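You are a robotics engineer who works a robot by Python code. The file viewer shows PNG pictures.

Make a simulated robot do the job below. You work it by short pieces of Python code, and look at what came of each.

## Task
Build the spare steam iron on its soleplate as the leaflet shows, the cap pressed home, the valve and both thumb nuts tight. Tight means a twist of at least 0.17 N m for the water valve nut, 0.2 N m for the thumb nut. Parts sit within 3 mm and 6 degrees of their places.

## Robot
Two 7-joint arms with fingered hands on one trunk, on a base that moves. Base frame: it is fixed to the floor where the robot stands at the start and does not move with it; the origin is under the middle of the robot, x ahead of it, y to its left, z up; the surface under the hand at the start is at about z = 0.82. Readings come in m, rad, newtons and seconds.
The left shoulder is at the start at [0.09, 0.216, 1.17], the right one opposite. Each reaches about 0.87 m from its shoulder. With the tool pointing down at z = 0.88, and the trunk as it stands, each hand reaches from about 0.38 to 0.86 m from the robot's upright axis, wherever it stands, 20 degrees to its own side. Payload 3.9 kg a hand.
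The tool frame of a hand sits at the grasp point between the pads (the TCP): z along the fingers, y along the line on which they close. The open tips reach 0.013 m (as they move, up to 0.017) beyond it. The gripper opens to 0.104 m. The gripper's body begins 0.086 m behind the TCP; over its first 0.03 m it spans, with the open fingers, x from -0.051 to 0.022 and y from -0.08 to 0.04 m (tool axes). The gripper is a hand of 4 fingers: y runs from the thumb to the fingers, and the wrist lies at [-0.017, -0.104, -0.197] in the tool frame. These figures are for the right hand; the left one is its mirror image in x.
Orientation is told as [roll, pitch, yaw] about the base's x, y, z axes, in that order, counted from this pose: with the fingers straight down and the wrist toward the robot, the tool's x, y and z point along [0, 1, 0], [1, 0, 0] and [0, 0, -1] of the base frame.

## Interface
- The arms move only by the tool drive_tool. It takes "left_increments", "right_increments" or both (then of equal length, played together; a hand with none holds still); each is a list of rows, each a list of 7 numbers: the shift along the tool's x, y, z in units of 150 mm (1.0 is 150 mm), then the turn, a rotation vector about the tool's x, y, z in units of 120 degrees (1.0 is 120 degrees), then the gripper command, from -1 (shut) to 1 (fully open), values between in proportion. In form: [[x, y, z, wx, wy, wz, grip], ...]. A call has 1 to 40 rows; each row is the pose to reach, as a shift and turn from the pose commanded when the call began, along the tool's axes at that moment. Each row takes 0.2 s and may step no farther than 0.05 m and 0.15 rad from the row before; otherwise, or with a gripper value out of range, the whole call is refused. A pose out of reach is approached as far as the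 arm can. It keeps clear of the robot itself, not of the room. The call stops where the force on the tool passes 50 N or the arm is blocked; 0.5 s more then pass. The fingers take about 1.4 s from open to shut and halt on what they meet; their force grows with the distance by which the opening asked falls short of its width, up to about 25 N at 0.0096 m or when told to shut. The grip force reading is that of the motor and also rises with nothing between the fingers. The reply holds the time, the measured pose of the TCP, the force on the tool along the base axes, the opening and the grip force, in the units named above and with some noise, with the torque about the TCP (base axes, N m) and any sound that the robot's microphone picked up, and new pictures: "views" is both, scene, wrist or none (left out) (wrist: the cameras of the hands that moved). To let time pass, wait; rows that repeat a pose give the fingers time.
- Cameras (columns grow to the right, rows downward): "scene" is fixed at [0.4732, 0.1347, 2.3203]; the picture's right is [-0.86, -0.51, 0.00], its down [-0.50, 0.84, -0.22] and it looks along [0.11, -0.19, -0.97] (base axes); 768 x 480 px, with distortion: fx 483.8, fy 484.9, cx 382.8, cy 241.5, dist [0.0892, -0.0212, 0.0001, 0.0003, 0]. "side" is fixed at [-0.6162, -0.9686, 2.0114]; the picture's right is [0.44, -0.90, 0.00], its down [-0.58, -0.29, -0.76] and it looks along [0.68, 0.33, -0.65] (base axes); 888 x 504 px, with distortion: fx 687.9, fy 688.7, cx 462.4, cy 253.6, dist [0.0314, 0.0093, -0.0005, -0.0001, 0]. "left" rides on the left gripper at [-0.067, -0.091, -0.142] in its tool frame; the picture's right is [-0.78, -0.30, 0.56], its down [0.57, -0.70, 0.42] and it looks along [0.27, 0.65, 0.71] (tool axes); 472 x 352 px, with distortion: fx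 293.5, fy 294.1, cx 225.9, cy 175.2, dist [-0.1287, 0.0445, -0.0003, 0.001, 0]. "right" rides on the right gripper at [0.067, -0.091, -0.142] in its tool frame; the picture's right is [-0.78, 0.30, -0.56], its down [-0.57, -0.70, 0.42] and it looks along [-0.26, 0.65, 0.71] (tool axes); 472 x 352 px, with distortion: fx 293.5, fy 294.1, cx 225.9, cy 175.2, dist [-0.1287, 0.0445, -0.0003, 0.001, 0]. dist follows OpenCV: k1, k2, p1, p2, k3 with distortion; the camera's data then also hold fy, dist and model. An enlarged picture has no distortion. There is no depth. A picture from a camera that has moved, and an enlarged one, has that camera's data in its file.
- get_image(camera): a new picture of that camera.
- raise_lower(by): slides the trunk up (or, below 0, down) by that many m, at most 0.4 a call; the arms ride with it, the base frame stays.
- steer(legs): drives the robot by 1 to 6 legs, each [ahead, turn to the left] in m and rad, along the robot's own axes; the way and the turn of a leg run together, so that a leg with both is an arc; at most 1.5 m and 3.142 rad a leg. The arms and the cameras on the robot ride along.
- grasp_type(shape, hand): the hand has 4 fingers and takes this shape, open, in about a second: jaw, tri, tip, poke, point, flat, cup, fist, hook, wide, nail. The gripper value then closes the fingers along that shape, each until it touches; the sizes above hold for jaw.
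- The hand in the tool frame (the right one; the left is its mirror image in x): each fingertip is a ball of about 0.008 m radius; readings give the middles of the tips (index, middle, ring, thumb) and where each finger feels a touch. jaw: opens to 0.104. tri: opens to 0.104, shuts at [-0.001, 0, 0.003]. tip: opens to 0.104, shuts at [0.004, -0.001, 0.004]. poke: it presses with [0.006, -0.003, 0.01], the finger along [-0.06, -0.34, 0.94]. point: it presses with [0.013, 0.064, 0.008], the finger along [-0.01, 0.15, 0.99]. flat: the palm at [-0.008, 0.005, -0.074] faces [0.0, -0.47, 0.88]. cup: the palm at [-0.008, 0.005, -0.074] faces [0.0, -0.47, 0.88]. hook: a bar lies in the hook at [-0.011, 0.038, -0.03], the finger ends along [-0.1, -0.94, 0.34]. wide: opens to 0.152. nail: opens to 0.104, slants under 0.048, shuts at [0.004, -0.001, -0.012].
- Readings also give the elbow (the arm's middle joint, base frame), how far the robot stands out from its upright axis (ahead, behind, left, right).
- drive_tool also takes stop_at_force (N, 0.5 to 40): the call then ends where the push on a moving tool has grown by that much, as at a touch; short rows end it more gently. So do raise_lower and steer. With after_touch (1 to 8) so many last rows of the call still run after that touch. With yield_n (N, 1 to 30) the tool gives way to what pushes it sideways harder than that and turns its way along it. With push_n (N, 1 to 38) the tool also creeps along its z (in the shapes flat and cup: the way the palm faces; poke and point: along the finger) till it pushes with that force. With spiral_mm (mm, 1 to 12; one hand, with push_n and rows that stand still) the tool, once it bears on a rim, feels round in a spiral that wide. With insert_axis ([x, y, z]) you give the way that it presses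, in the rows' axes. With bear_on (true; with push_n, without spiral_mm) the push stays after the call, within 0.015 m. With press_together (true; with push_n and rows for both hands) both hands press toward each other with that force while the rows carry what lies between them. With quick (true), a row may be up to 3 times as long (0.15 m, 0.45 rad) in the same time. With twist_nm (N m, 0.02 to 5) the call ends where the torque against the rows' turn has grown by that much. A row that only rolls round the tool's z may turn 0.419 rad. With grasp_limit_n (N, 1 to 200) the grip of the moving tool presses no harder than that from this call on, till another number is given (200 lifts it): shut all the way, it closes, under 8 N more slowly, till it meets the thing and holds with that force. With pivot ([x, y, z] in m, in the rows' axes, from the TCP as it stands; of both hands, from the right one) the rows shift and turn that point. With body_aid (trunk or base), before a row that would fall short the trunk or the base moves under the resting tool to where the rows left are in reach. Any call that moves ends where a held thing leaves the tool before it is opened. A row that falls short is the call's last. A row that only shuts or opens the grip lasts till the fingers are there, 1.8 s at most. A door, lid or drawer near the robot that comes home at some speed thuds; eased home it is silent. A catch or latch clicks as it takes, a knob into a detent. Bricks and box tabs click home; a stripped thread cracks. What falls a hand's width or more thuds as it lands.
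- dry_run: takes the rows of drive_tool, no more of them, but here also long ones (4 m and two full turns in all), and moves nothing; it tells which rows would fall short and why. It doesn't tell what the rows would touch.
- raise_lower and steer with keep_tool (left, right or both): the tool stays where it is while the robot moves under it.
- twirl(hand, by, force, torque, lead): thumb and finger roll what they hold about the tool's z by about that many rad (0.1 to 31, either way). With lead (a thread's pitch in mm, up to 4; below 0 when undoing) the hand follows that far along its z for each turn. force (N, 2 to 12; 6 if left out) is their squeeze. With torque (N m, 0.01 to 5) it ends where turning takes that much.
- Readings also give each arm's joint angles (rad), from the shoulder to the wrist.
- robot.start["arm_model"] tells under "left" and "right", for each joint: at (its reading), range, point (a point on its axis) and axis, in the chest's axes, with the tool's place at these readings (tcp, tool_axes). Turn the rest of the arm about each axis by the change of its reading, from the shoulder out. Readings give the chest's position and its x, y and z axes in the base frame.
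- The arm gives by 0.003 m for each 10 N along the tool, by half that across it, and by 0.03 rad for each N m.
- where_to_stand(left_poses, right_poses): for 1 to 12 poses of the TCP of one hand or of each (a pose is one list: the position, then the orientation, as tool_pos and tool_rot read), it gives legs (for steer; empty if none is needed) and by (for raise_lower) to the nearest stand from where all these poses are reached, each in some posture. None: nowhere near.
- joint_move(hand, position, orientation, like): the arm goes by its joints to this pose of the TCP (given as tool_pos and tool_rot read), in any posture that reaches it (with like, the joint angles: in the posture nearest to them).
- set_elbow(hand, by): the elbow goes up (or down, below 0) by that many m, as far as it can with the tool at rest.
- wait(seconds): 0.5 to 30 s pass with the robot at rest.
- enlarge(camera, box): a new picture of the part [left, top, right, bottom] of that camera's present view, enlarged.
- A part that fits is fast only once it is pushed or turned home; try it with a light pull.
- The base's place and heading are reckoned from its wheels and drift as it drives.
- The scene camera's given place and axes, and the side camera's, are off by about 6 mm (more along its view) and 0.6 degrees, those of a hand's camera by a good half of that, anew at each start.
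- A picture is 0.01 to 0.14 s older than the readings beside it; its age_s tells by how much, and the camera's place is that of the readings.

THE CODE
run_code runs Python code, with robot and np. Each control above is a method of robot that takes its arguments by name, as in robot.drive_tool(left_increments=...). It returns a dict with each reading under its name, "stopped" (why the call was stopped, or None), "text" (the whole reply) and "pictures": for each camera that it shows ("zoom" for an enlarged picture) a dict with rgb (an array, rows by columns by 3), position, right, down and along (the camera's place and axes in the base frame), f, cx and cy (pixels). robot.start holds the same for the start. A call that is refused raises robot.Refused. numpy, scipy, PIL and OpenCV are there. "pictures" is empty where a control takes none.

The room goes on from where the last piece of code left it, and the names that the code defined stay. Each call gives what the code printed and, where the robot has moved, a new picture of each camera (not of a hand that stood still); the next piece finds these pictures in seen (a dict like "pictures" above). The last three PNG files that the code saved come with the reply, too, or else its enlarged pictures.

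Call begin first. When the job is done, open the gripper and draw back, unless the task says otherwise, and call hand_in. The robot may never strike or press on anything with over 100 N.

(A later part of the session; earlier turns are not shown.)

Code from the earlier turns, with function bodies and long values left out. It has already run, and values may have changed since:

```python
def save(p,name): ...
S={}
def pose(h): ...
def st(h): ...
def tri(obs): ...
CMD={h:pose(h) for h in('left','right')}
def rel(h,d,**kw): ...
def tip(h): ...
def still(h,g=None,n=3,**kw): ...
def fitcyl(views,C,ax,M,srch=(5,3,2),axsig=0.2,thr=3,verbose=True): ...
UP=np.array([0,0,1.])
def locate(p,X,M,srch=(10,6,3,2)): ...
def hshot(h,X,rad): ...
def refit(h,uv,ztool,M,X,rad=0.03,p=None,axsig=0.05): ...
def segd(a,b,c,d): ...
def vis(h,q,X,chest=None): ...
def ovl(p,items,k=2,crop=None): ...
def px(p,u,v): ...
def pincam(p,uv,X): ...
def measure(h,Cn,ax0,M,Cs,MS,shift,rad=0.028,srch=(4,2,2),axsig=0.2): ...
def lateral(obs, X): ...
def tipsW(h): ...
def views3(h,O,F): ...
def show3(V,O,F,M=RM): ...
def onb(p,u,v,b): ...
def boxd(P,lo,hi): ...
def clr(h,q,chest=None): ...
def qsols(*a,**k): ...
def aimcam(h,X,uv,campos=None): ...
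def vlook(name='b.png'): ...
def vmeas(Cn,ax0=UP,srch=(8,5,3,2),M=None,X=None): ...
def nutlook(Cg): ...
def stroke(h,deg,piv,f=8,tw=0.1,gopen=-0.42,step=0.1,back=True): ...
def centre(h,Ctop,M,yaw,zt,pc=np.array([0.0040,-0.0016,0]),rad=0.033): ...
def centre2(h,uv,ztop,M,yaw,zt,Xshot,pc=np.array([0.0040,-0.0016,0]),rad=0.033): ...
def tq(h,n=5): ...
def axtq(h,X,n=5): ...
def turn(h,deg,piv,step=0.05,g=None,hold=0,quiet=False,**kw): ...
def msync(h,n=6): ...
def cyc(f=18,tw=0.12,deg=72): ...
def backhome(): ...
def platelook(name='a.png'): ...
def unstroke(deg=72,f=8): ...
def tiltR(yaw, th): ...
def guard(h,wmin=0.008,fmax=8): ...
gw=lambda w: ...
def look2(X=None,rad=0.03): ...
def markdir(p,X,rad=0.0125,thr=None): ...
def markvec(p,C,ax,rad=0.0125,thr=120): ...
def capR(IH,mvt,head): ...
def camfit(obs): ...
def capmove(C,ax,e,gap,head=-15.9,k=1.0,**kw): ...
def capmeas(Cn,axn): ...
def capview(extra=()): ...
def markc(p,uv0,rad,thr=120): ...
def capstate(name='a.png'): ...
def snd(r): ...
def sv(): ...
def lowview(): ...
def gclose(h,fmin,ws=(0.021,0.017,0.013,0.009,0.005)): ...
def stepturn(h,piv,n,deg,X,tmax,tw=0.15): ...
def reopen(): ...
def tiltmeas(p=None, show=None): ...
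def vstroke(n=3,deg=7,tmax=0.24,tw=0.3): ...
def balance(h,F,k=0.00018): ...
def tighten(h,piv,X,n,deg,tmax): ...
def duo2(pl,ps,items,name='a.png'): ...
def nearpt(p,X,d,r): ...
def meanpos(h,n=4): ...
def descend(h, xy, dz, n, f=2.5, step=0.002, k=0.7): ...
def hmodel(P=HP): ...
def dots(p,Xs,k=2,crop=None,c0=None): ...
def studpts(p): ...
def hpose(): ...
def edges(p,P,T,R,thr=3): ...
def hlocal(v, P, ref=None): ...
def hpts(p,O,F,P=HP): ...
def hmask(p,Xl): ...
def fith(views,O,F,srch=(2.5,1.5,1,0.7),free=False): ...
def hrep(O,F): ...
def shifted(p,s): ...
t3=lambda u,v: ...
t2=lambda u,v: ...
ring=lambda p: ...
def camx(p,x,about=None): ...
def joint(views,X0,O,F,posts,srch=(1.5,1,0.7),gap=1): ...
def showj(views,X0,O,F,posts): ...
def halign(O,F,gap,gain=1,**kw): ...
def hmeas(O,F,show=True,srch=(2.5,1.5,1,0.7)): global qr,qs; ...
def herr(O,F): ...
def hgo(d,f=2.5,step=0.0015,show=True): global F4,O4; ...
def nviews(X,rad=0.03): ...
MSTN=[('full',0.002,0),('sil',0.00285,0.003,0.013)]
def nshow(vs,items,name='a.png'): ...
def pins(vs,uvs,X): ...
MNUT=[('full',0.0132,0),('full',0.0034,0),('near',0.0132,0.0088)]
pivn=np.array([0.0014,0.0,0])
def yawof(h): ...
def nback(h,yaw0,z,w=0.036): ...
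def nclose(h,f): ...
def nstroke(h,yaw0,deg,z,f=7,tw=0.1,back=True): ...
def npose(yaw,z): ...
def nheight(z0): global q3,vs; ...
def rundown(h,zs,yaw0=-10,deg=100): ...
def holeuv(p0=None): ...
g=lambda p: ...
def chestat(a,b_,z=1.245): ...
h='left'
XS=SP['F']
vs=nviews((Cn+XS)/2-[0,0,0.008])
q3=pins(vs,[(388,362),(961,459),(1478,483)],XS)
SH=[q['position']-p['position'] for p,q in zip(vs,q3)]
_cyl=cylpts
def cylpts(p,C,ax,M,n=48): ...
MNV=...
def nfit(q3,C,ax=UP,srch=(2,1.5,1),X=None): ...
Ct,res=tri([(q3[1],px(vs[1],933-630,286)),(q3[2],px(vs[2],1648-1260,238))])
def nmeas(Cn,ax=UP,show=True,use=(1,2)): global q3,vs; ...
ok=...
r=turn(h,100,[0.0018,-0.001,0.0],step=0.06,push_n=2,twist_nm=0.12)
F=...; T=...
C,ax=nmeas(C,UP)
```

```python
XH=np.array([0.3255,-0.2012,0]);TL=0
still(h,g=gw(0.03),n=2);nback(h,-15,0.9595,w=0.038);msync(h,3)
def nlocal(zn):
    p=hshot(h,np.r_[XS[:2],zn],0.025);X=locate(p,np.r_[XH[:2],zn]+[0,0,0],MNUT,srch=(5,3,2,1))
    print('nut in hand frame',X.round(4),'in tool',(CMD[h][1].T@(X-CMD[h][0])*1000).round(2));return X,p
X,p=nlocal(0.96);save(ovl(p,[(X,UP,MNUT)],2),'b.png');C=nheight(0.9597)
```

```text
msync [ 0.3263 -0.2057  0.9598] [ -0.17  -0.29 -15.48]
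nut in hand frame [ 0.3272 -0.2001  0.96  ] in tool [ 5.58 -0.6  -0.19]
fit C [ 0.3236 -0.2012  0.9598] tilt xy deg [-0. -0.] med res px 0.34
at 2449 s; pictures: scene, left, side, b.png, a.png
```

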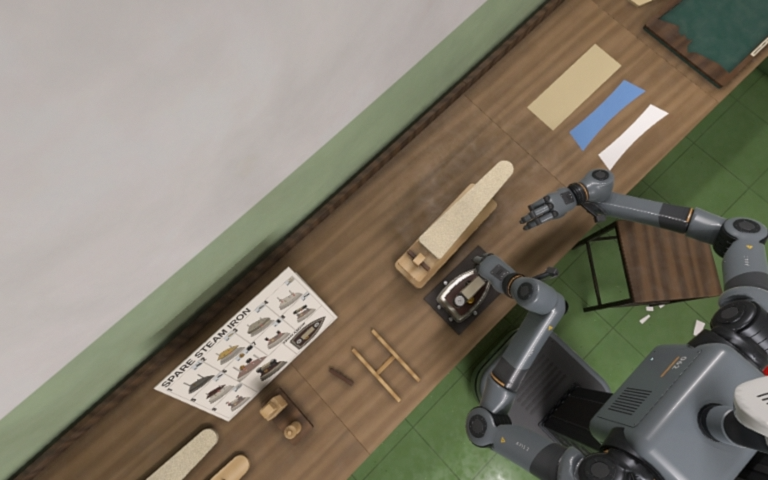

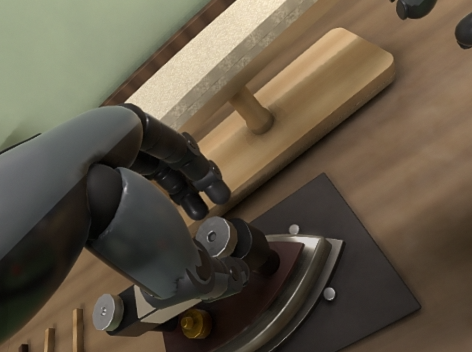

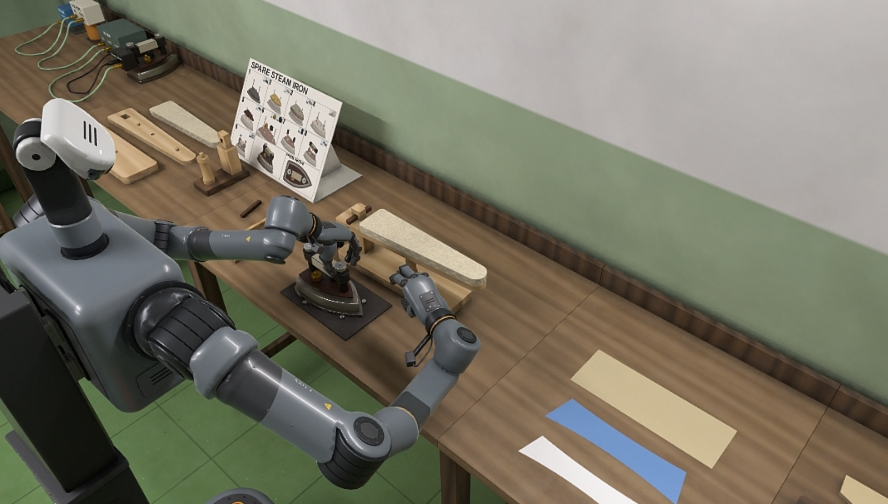

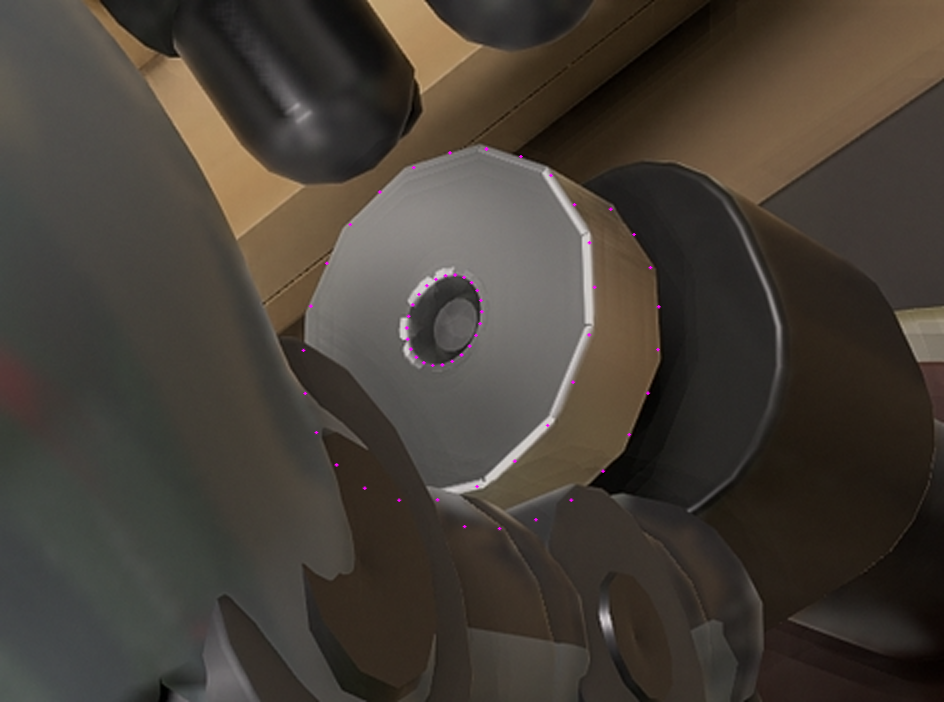

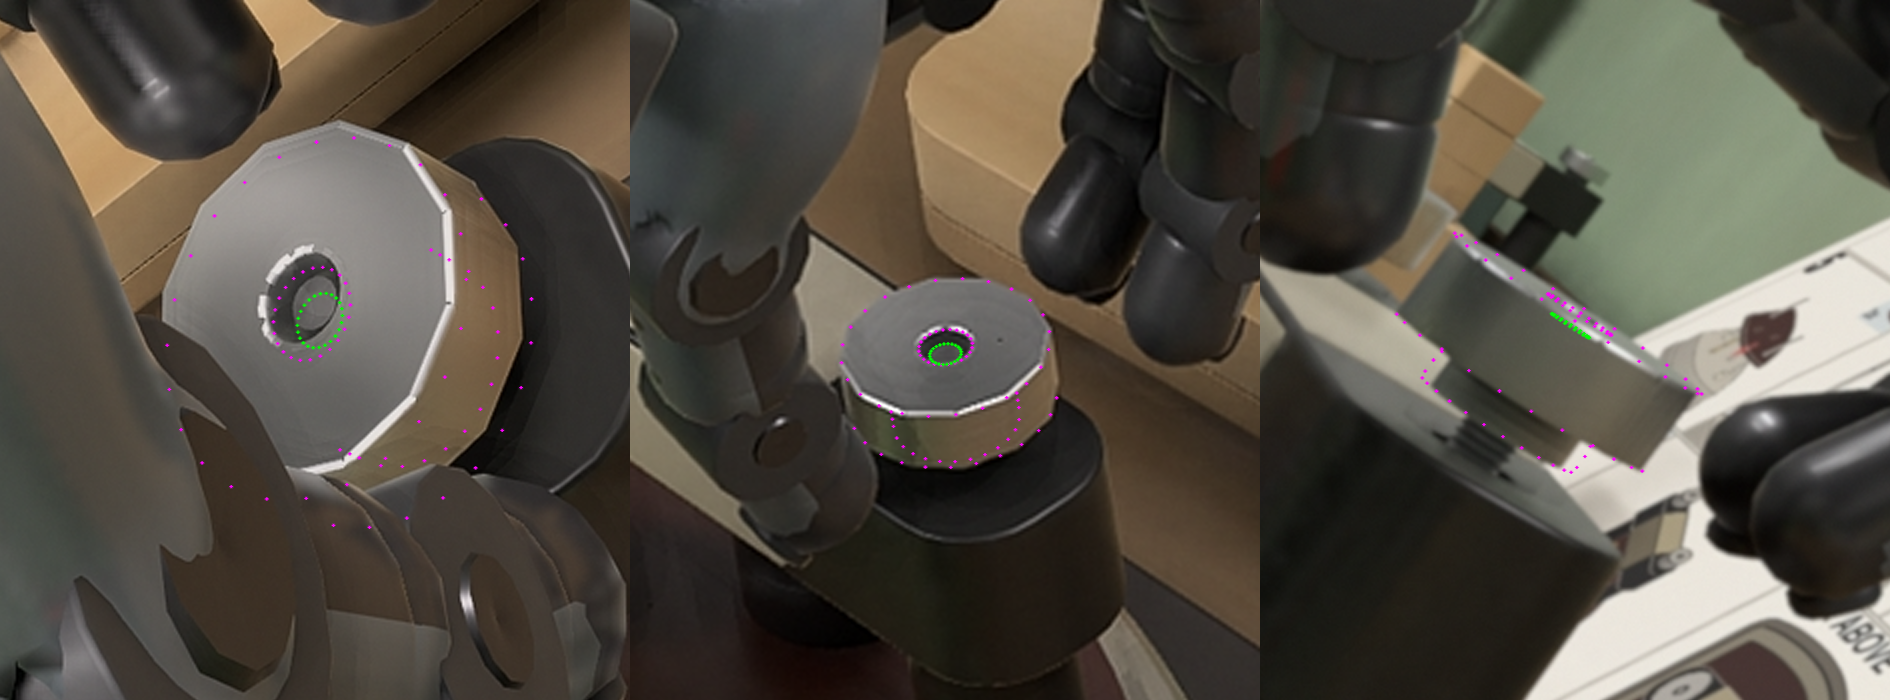

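```python
XH=np.array([0.3267,-0.2,0])
_nback=nback
def nback(h,yaw0,z,w=0.037):
    _nback(h,yaw0,z,w)
    P,R=npose(yaw0,z);e=P-np.array(S[h+'_tool_pos'])
    if np.linalg.norm(e)>0.0015:
        rel(h,0.6*e);CMD[h]=(P,R)
s=rundown(h,[0.9595,0.959,0.959,0.9588,0.9585,0.9585],yaw0=-10,deg=100);print(s)
nback(h,-20,0.9585);C=nheight(0.9577)
```

```text
z 0.9595 close (0.0199, [-0.4, 0.9, -0.4], array([ 0.3273, -0.1991,  0.9591])) | end yaw -110 w 0.0201 F [ 2.4 -1.6  0.4] Tz 0.000 []
z 0.959 close (0.0172, [-0.4, 0.0, -0.5], array([ 0.3263, -0.2011,  0.9602])) | end yaw -110 w 0.0175 F [-0.5  0.6 -0.4] Tz 0.030 []
z 0.959 close (0.0193, [0.5, 0.8, -0.3], array([ 0.3258, -0.2012,  0.9592])) | end yaw -110 w 0.0212 F [-1.2 -1.9 -0. ] Tz 0.035 []
z 0.9588 close (0.0174, [1.5, -0.7, 0.0], array([ 0.3281, -0.2009,  0.9595])) | end yaw -110 w 0.0163 F [-2.2 -2.4  0.7] Tz 0.020 []
z 0.9585 close (0.0168, [0.2, -0.8, -0.2], array([ 0.327 , -0.2012,  0.9577])) | end yaw -110 w 0.0193 F [ 1.6 -1.2  0.4] Tz 0.005 []
z 0.9585 close (0.0193, [1.4, -0.8, 0.2], array([ 0.3279, -0.2024,  0.9587])) | end yaw -110 w 0.0179 F [-3.4 -0.8  0.4] Tz 0.040 []
False
fit C [ 0.324  -0.2008  0.9577] tilt xy deg [0. 0.] med res px 0.34
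at 2528 s; pictures: scene, left, side, a.png
```

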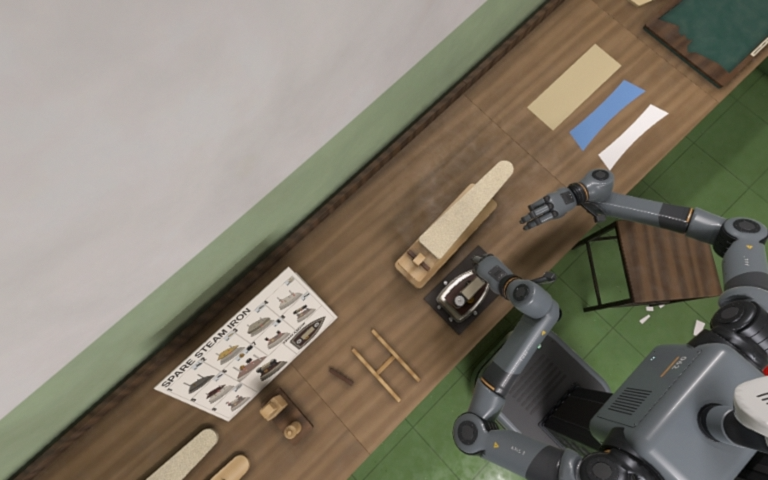

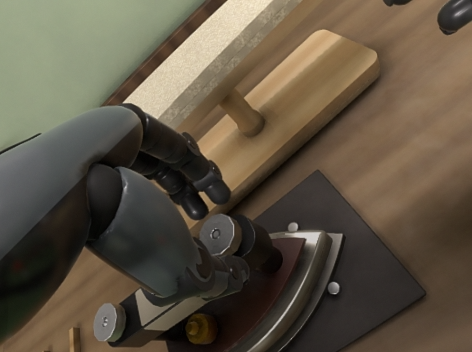

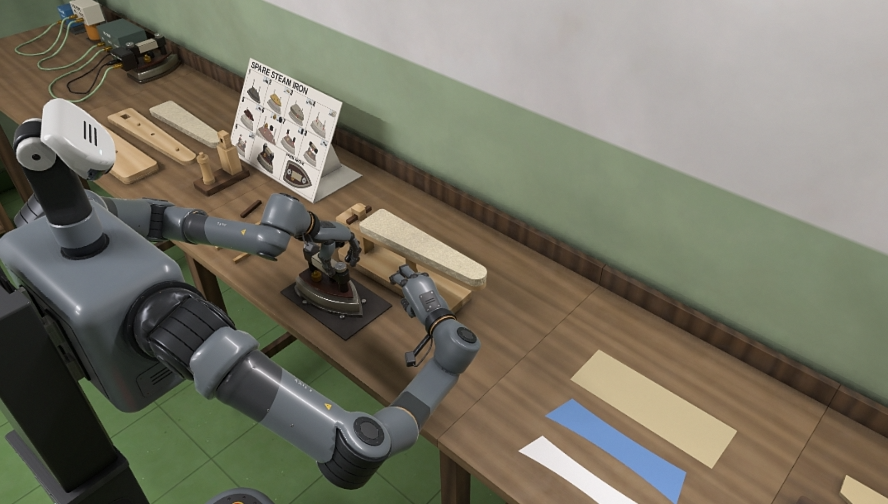

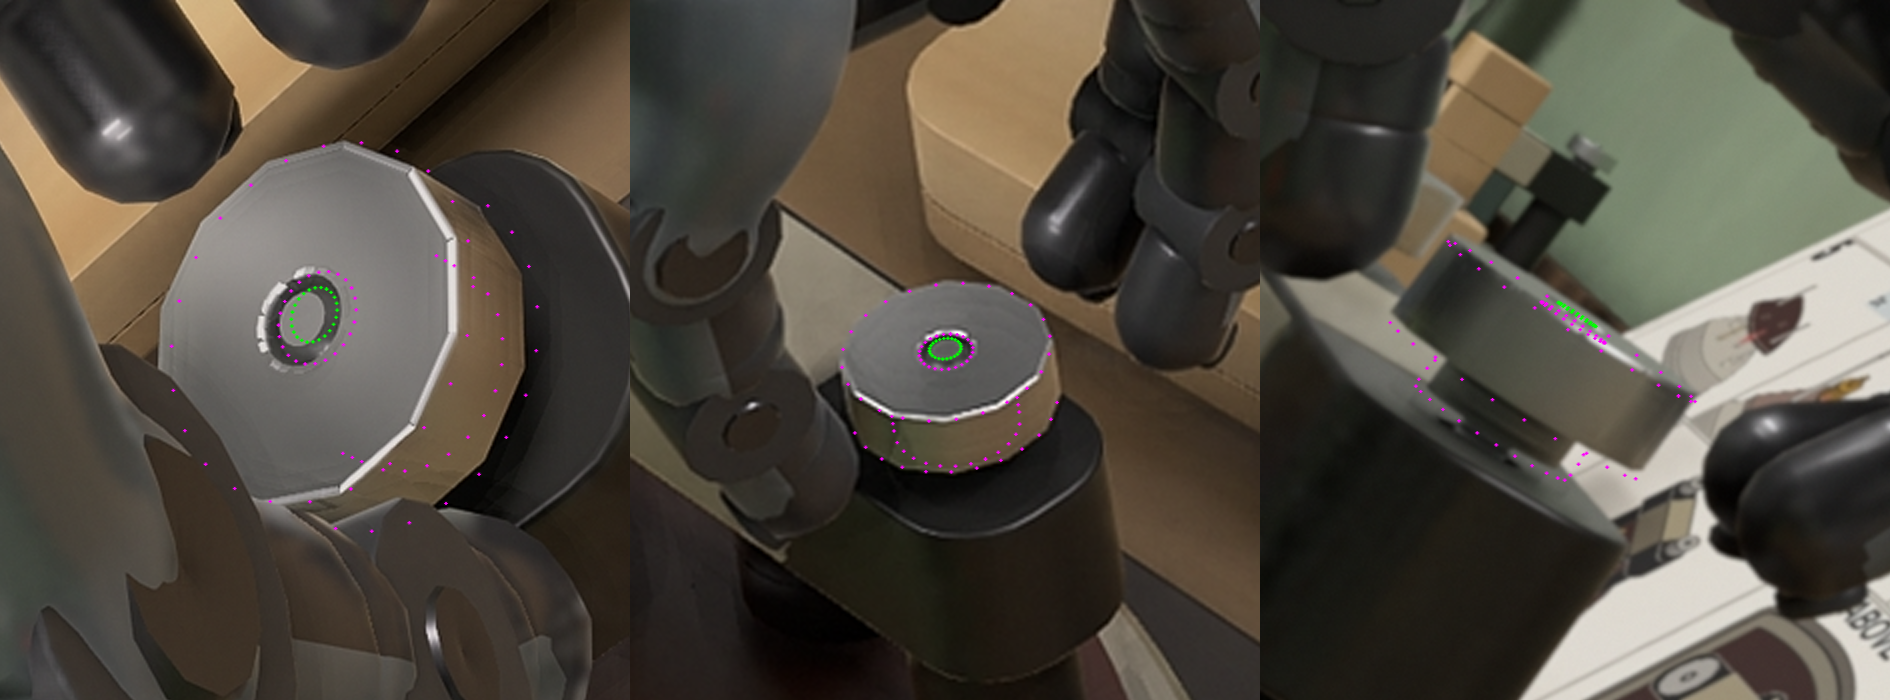

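```python
import inspect
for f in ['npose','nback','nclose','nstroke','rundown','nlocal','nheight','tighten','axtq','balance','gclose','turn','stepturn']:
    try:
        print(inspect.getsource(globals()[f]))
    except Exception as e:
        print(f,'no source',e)
print(XS,XH,pivn,TL)
st()
```

```text
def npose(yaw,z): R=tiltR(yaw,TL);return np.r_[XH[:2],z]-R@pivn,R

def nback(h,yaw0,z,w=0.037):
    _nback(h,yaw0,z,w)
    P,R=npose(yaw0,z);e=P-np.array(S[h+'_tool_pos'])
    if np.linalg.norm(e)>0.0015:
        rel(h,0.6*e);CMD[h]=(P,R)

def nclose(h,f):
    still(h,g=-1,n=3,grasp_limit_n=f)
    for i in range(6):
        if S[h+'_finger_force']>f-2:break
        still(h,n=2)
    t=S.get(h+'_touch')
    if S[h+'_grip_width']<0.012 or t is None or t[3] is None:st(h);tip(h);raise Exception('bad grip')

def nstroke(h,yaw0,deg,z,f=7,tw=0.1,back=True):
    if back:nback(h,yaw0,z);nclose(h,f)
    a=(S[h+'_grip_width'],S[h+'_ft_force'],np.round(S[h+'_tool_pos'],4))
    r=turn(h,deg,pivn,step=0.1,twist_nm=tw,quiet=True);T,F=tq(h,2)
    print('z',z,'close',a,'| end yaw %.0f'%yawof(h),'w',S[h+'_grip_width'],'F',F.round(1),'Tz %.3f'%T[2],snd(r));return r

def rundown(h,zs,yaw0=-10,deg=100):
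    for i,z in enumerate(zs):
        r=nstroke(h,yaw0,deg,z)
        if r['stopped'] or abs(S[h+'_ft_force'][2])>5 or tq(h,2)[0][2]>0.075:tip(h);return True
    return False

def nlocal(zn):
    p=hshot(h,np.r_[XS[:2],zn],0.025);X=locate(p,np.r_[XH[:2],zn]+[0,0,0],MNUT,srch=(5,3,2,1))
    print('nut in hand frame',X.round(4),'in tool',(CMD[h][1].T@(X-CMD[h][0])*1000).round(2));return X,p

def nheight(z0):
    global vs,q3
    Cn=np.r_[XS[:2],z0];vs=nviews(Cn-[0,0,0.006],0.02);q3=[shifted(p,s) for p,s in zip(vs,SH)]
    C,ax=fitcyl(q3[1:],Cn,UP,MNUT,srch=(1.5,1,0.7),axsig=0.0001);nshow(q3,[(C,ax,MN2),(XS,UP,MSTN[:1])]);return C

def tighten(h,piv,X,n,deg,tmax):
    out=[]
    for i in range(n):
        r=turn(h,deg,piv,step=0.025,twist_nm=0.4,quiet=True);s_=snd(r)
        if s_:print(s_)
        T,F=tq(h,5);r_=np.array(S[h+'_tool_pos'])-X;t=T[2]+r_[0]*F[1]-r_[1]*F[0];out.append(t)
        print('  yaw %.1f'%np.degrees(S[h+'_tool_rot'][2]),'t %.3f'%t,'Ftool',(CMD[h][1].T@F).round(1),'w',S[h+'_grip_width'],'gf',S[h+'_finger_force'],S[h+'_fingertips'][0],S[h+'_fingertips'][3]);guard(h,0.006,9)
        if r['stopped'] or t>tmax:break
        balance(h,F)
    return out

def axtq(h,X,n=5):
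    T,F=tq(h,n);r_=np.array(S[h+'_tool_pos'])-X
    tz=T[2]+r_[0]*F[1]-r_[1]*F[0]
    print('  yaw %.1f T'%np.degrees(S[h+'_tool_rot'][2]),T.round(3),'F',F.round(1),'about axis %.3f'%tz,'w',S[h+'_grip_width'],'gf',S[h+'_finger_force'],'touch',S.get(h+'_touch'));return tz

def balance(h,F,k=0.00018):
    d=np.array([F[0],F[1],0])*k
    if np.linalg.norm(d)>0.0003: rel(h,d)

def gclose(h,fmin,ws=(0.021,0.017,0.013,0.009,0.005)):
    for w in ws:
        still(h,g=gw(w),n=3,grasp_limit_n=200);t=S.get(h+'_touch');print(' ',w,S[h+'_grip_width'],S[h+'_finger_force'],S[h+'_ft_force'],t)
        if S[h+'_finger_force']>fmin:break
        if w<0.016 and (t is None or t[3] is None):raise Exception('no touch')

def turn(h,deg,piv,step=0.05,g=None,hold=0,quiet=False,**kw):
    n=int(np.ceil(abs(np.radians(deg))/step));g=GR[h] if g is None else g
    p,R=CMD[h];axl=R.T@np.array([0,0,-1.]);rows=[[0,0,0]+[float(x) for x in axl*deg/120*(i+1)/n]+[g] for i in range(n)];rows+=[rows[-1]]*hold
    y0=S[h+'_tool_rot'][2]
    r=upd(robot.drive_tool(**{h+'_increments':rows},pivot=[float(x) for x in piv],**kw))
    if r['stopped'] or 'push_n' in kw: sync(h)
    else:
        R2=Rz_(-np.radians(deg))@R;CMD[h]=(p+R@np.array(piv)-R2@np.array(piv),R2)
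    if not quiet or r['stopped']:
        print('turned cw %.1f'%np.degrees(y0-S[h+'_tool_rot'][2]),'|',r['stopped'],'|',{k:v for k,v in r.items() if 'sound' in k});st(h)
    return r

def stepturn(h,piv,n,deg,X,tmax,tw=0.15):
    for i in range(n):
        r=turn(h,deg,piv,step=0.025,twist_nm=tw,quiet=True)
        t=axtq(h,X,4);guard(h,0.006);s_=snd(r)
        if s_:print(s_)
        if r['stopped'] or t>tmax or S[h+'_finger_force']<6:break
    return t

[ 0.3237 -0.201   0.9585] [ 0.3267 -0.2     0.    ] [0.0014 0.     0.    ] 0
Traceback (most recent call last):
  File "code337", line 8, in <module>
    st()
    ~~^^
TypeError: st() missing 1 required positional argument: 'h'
at 2528 s; pictures: none, as the robot has not moved
```

```python
h='left'
st(h);tip(h)
r=rundown(h,[0.9585,0.9585,0.9582])
nback(h,-20,0.9585)
C=nheight(0.957);print(C)
```

```text
left pos [ 0.3269 -0.2014  0.9572] rpy [ -0.17  -0.11 -20.2 ] F [0.1, -0.5, 1.5] T [-0.01, -0.03, 0.04] w 0.0377 gf 0.1 stop None
 tips [[-0.0087, 0.027, 0.0039], [0.0105, 0.0271, 0.0043], [0.0296, -0.0077, -0.0547], [-0.0004, -0.0275, 0.0032]] touch None
z 0.9585 close (0.0188, [1.2, -1.0, 0.2], array([ 0.3267, -0.202 ,  0.9592])) | end yaw -110 w 0.0188 F [-2.   1.8 -0.2] Tz 0.010 []
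z 0.9585 close (0.0185, [-0.6, -0.3, 0.1], array([ 0.3262, -0.1998,  0.9584])) | end yaw -110 w 0.0193 F [ 0.6 -0.  -0.6] Tz 0.015 []
z 0.9582 close (0.0193, [0.0, 0.1, -0.2], array([ 0.3277, -0.2022,  0.9573])) | end yaw -110 w 0.0188 F [-2.6  0.2 -0.4] Tz 0.045 []
fit C [ 0.3239 -0.201   0.9571] tilt xy deg [0. 0.] med res px 0.26
[ 0.3239 -0.201   0.9571]
at 2566 s; pictures: scene, side, a.png
```

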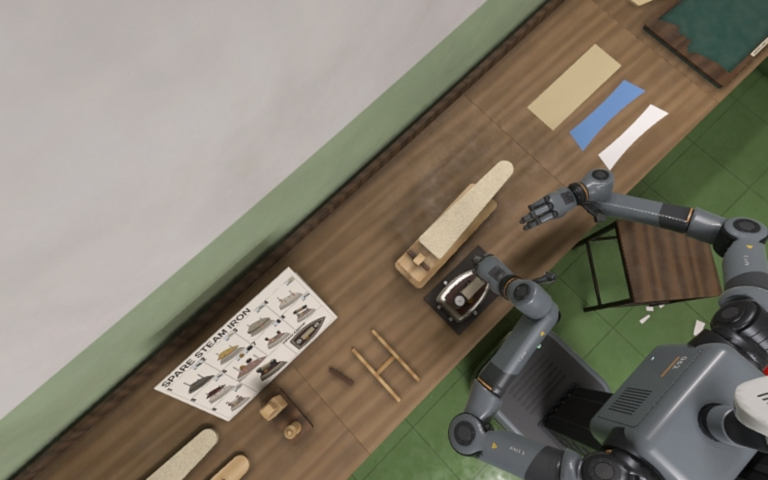

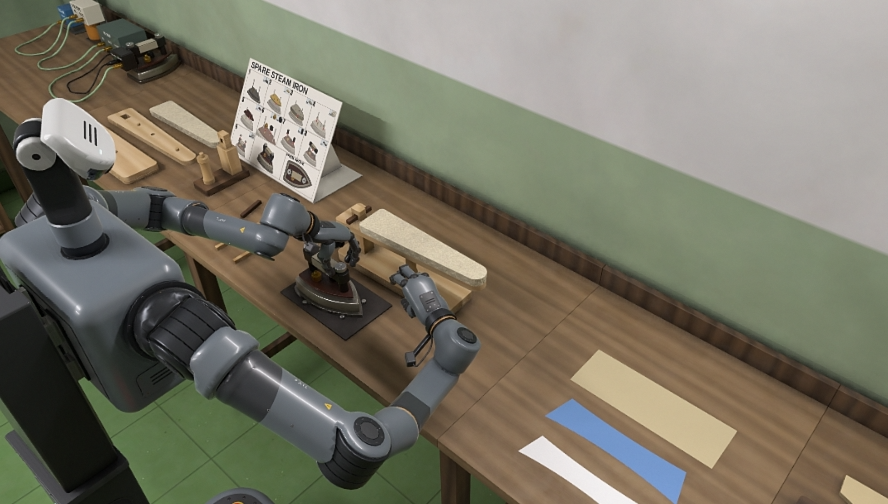

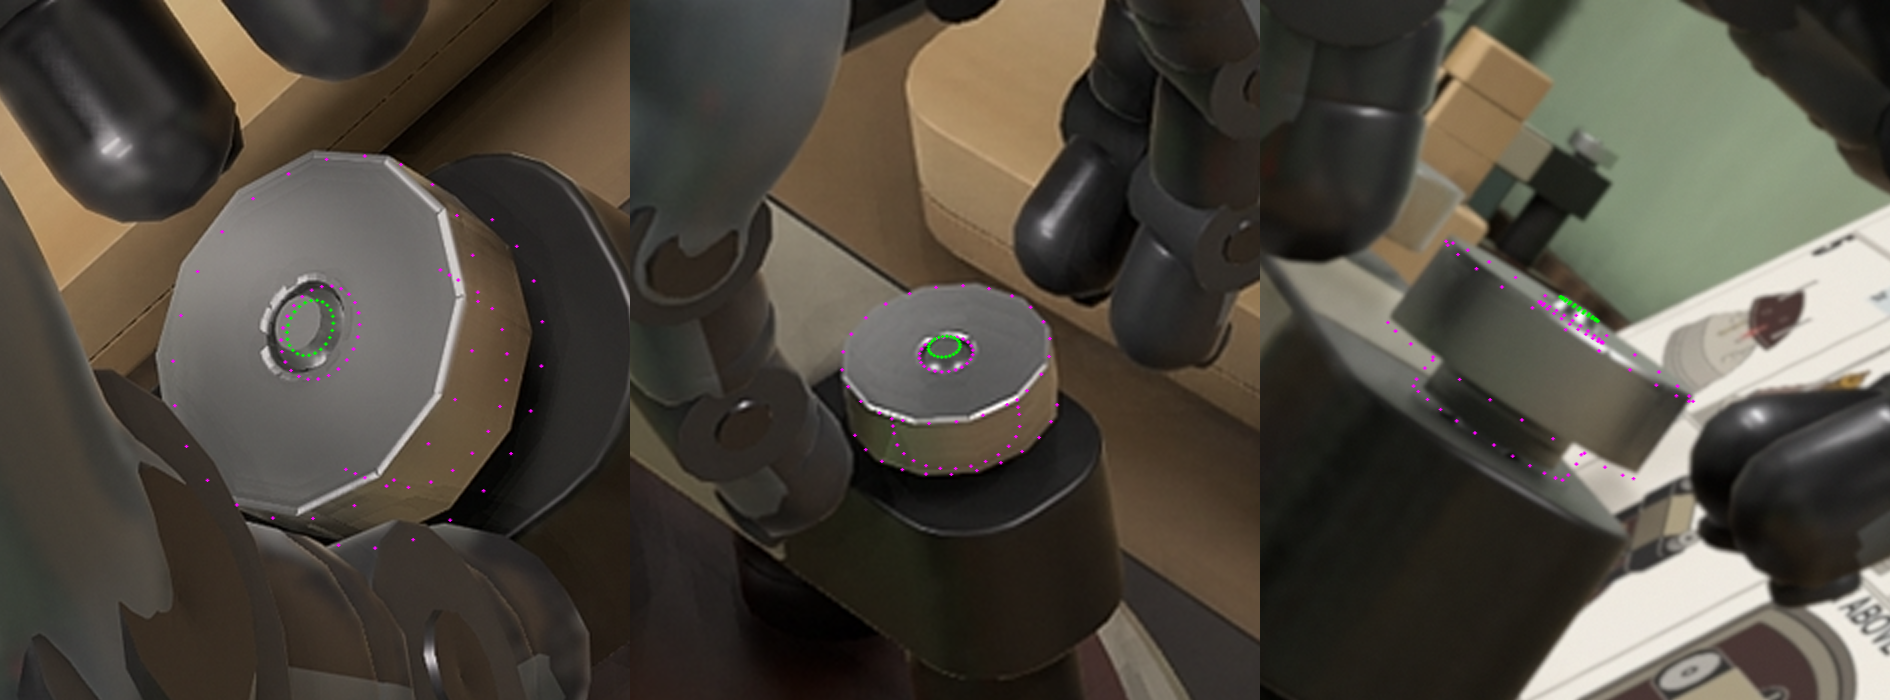

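```python
r=rundown(h,[0.9585,0.9585,0.9585])
print(r)
nback(h,-20,0.9585)
C=nheight(0.956);print(C)
```

```text
z 0.9585 close (0.0184, [-0.1, -0.1, -0.5], array([ 0.3261, -0.2004,  0.9576])) | end yaw -110 w 0.0167 F [-0.1 -0.2  0.7] Tz 0.010 []
z 0.9585 close (0.0214, [-0.2, 0.8, -0.5], array([ 0.3256, -0.2002,  0.9587])) | end yaw -110 w 0.021 F [0.9 0.4 0.6] Tz 0.015 []
z 0.9585 close (0.0196, [2.1, 1.2, 0.0], array([ 0.3259, -0.2015,  0.9581])) | end yaw -110 w 0.0195 F [ 0.8 -1.7  0.4] Tz 0.025 []
False
fit C [ 0.324  -0.2008  0.9562] tilt xy deg [0. 0.] med res px 0.30
[ 0.324  -0.2008  0.9562]
at 2609 s; pictures: scene, side, a.png
```

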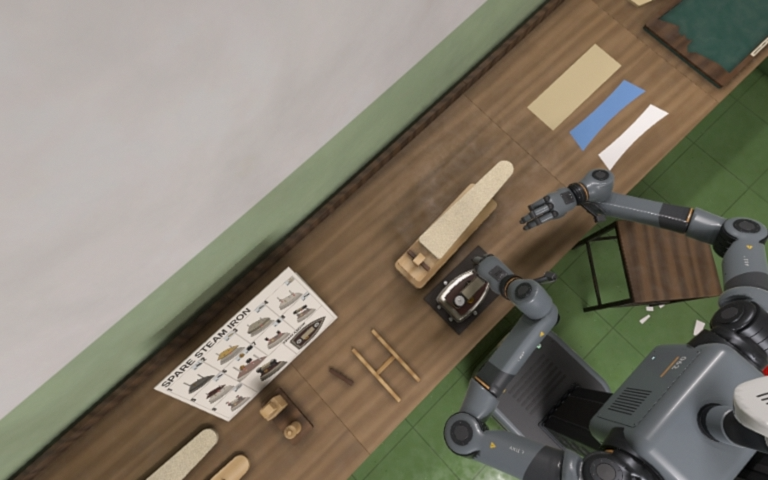

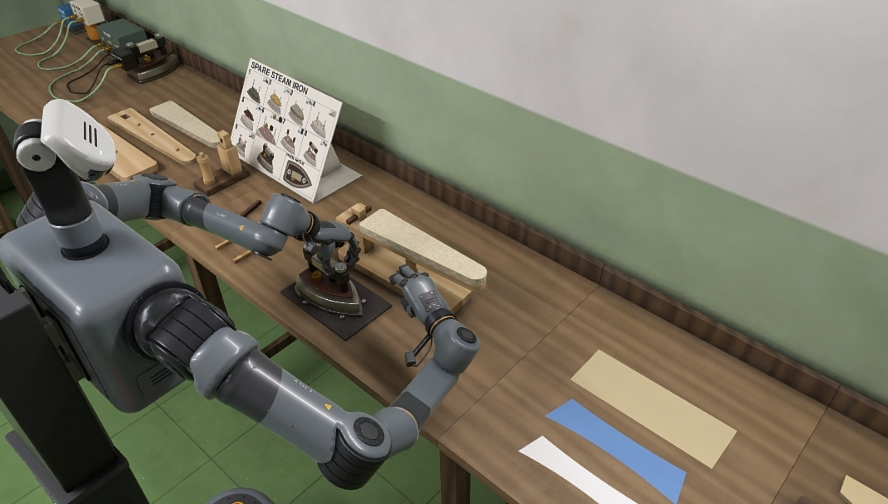

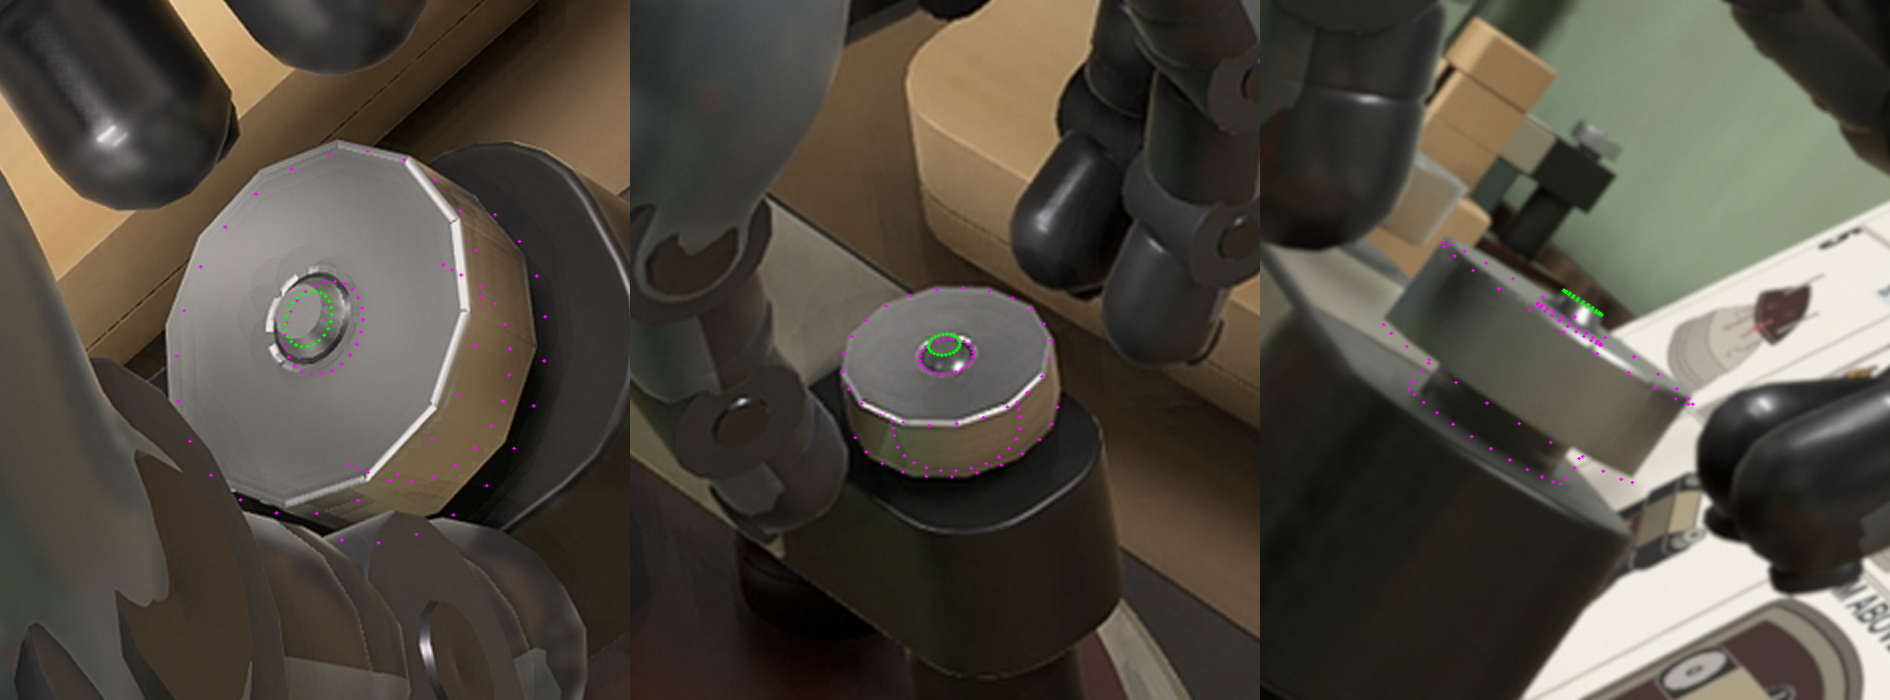

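```python
for k in range(2):
    r=rundown(h,[0.958]);tip(h)
    if r:break
print(r)
nback(h,-20,0.9585)
C=nheight(0.9555);print(C)
```

```text
z 0.958 close (0.0193, [2.0, 0.0, 0.1], array([ 0.3271, -0.2023,  0.9584])) | end yaw -110 w 0.019 F [ 1.  -2.  -0.6] Tz 0.035 []
 tips [[-0.0082, 0.0159, 0.0034], [0.011, 0.0131, 0.0042], [0.03, -0.005, -0.0637], [-0.0001, -0.0208, 0.0031]] touch [[-0.0054, 0.01, 0.0045], [0.0064, 0.0076, 0.004], None, [-0.0013, -0.0149, 0.0028]]
z 0.958 close (0.017, [1.5, 0.0, 0.5], array([ 0.3268, -0.2006,  0.9575])) | end yaw -110 w 0.017 F [-0.2 -0.2  0.6] Tz 0.080 []
 tips [[-0.0081, 0.0153, 0.0033], [0.0105, 0.0133, 0.0038], [0.0297, -0.0054, -0.0642], [-0.0005, -0.0203, 0.0026]] touch [[-0.0061, 0.0105, 0.0037], [0.0072, 0.0086, 0.0036], None, [-0.0001, -0.0136, 0.003]]
False
fit C [ 0.3243 -0.2005  0.9553] tilt xy deg [-0. -0.] med res px 0.37
[ 0.3243 -0.2005  0.9553]
at 2636 s; pictures: scene, side, a.png
```

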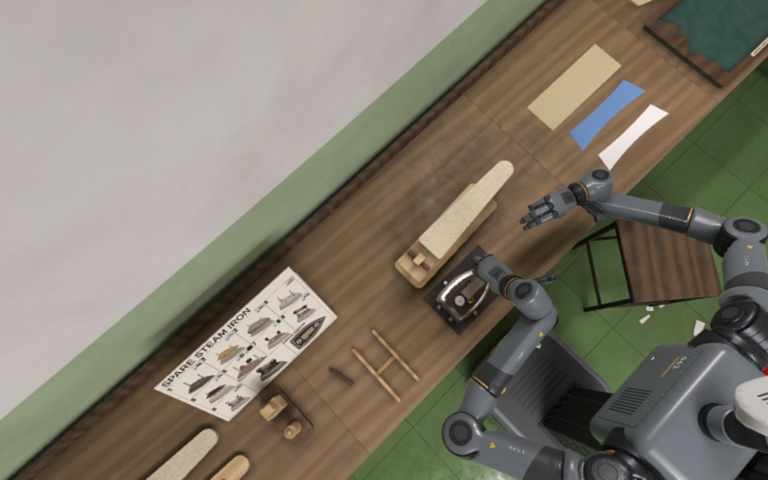

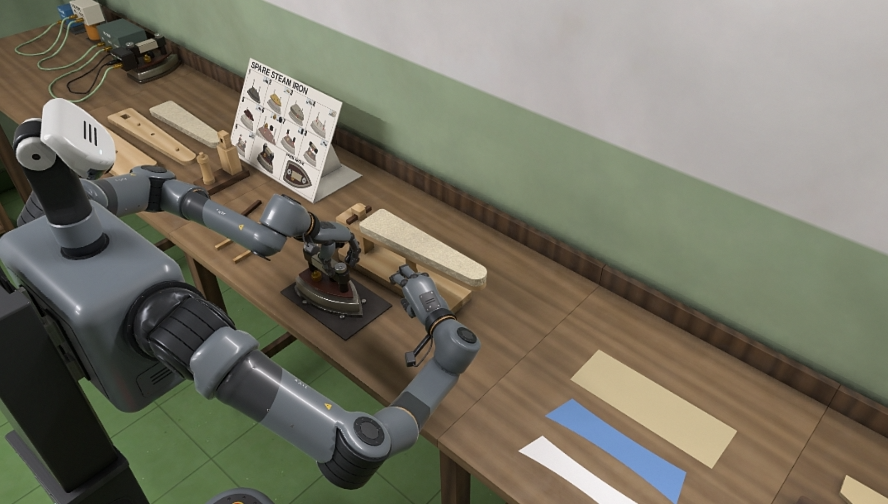

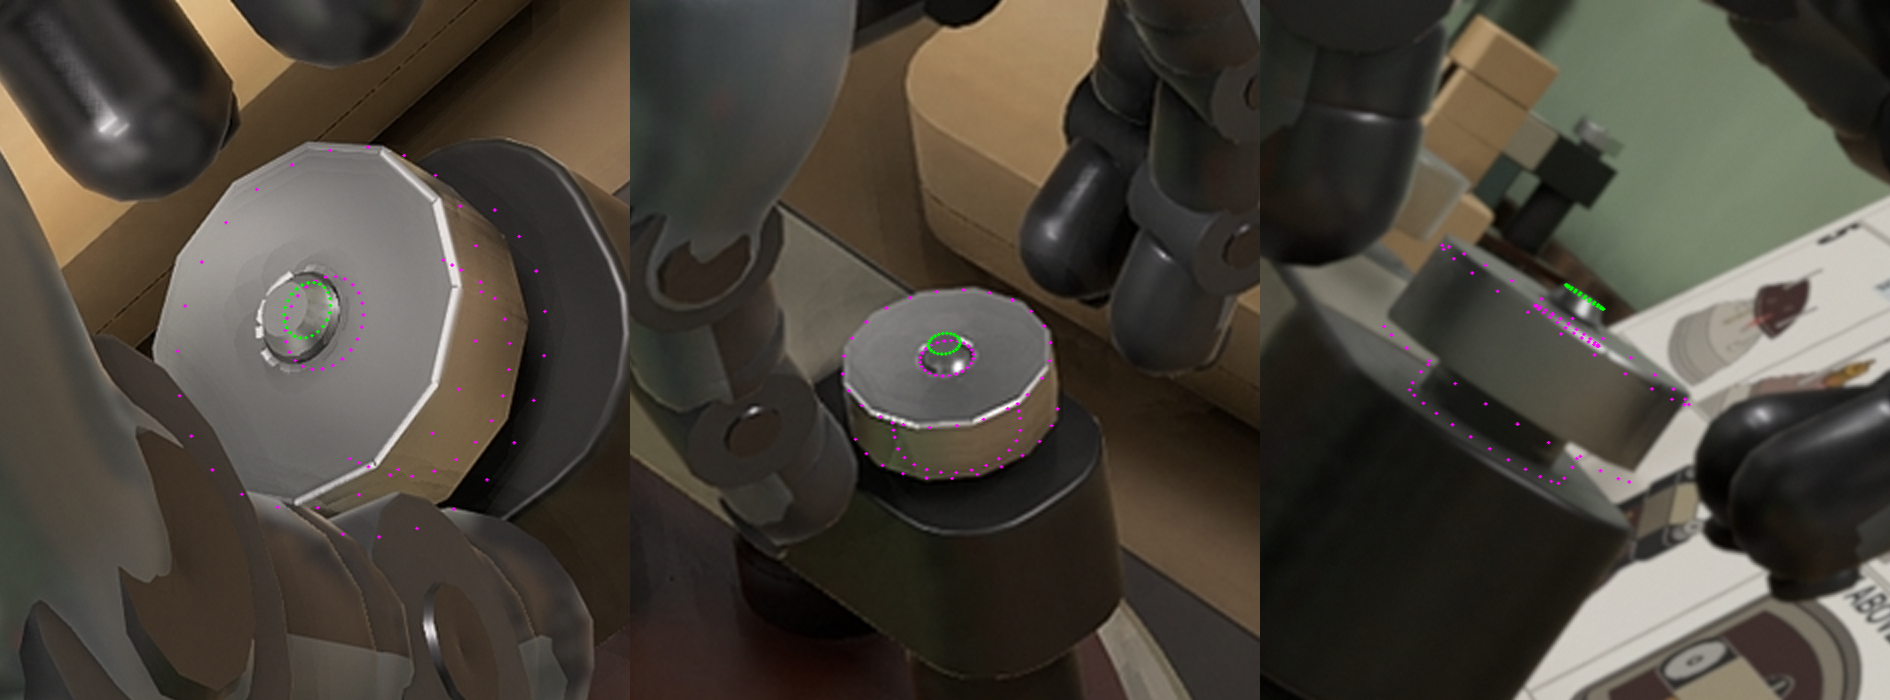

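```python
X,p=nlocal(0.9555)
nback(h,0,0.9562)
nclose(h,10);st(h);tip(h)
Xn=np.r_[XH[:2],0.951]
axtq(h,Xn,5)
t=stepturn(h,pivn,5,8,Xn,0.14,tw=0.15)
```

```text
nut in hand frame [ 0.3283 -0.1983  0.9555] in tool [3.54 0.93 3.  ]
left pos [ 0.3268 -0.2022  0.9559] rpy [ 0.11  0.17 -0.26] F [-0.1, -1.0, 0.2] T [-0.02, 0.0, 0.01] w 0.0183 gf 9.9 stop None
 tips [[-0.0082, 0.0151, 0.0038], [0.0104, 0.0163, 0.003], [0.0296, -0.005, -0.0631], [0.0003, -0.0184, 0.0034]] touch [[-0.0055, 0.0101, 0.0042], [0.0085, 0.0097, 0.0029], None, [0.0015, -0.0137, 0.0023]]
  yaw -0.3 T [0.006 0.004 0.034] F [-0.9 -1.1 -0.1] about axis 0.032 w 0.0177 gf 9.9 touch [[-0.0062, 0.0106, 0.0035], [0.0087, 0.0107, 0.0025], None, [0.0006, -0.0141, 0.0031]]
  yaw -7.8 T [ 0.    -0.015  0.055] F [-1.3 -0.2 -0. ] about axis 0.052 w 0.0185 gf 9.9 touch [[-0.007, 0.0088, 0.0042], [0.0093, 0.0111, 0.0024], None, [0.0007, -0.0126, 0.0031]]
  yaw -16.1 T [0.    0.002 0.078] F [-2.7 -0.9 -0.2] about axis 0.073 w 0.0186 gf 10.0 touch [[-0.0065, 0.0102, 0.0043], [0.0075, 0.0093, 0.0029], None, [0.0002, -0.0141, 0.0032]]
  yaw -23.9 T [0.02  0.012 0.073] F [-2.1  0.3  0.2] about axis 0.070 w 0.0182 gf 9.8 touch [[-0.0071, 0.0107, 0.0037], [0.0085, 0.0096, 0.0031], None, [0.0002, -0.014, 0.0027]]
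  yaw -32.1 T [0.008 0.018 0.06 ] F [-1.4  1.8  0.2] about axis 0.054 w 0.0171 gf 10.1 touch [[-0.0063, 0.0098, 0.0042], [0.0083, 0.0105, 0.0032], None, [-0.0007, -0.0137, 0.0032]]
  yaw -39.8 T [-0.002  0.002  0.07 ] F [-0.6  1.4  0.2] about axis 0.068 w 0.0166 gf 9.4 touch [[-0.0057, 0.0112, 0.0041], [0.008, 0.01, 0.003], None, [0.0001, -0.0135, 0.0029]]
at 2656 s; pictures: scene, left, side, 3119_zoom.png
```

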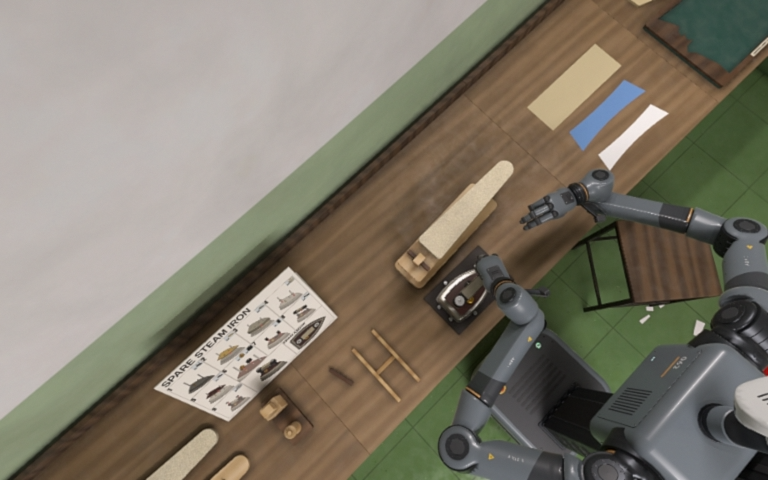

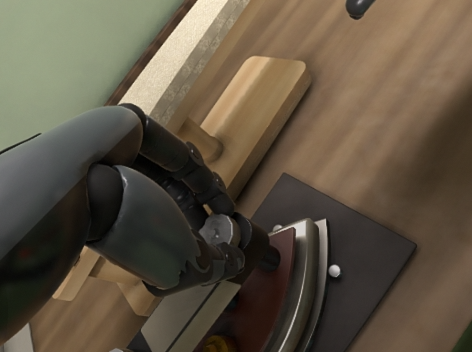

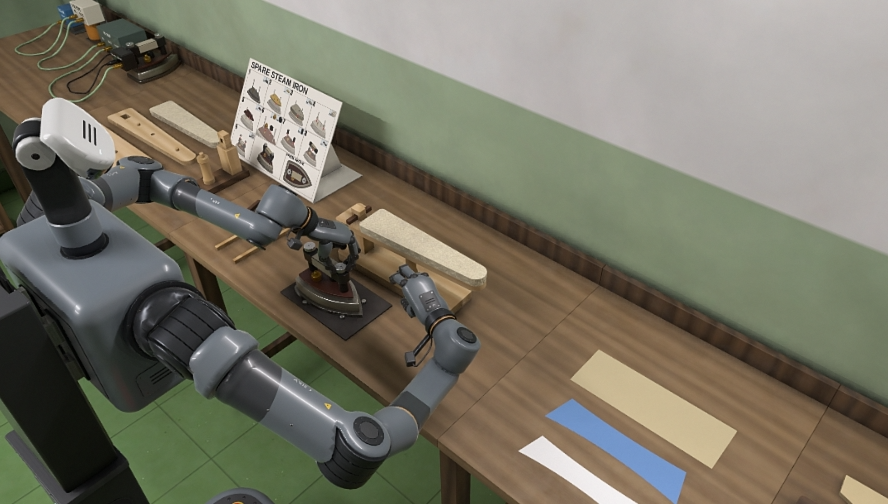

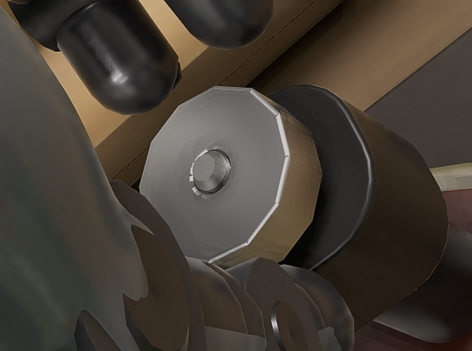

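```python
def shortstroke(h,y0,z,f,n,deg,tmax,tw=0.15,pics=None):
    nback(h,y0,z);nclose(h,f)
    Xn=np.r_[XH[:2],0.951]
    t0=axtq(h,Xn,5)
    if pics is not None:pics.append(hshot(h,np.r_[XS[:2],0.953],0.025))
    for i in range(n):
        r=turn(h,deg,pivn,step=0.04,twist_nm=tw,quiet=True)
        t=axtq(h,Xn,4);guard(h,0.006);s_=snd(r)
        if s_:print(s_)
        if pics is not None:pics.append(hshot(h,np.r_[XS[:2],0.953],0.025))
        if r['stopped'] or t>tmax:break
    return t,r['stopped']
pics=[]
print(shortstroke(h,3,0.9558,12,3,15,0.16,pics=pics))
```

```text
yaw 2.5 T [ 0.002  0.012 -0.01 ] F [ 0.2  0.7 -0. ] about axis -0.009 w 0.0148 gf 11.7 touch [[-0.0054, 0.01, 0.0043], [0.0099, 0.0079, 0.0036], None, [0.0, -0.0153, 0.0023]]
  yaw -12.2 T [-0.005 -0.022  0.075] F [-0.   0.4  0.8] about axis 0.075 w 0.014 gf 12.3 touch [[-0.0046, 0.0094, 0.0044], [0.01, 0.0079, 0.0043], None, [-0.0006, -0.0144, 0.0015]]
  yaw -27.2 T [ 0.012  0.008 -0.002] F [1.1 0.3 0.7] about axis -0.000 w 0.0116 gf 12.3 touch [[-0.0063, 0.009, 0.0032], [0.0098, 0.008, 0.0028], None, [-0.0002, -0.0135, 0.0027]]
  yaw -41.9 T [-0.005 -0.028  0.07 ] F [-0.4  0.5  0.7] about axis 0.069 w 0.0115 gf 12.1 touch [[-0.0069, 0.0105, 0.0044], [0.011, 0.0084, 0.0034], None, [0.0, -0.0136, 0.0024]]
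(np.float64(0.06935050000000001), None)
at 2674 s; pictures: scene, left, side, 3171_zoom.png, 3177_zoom.png, 3183_zoom.png
```

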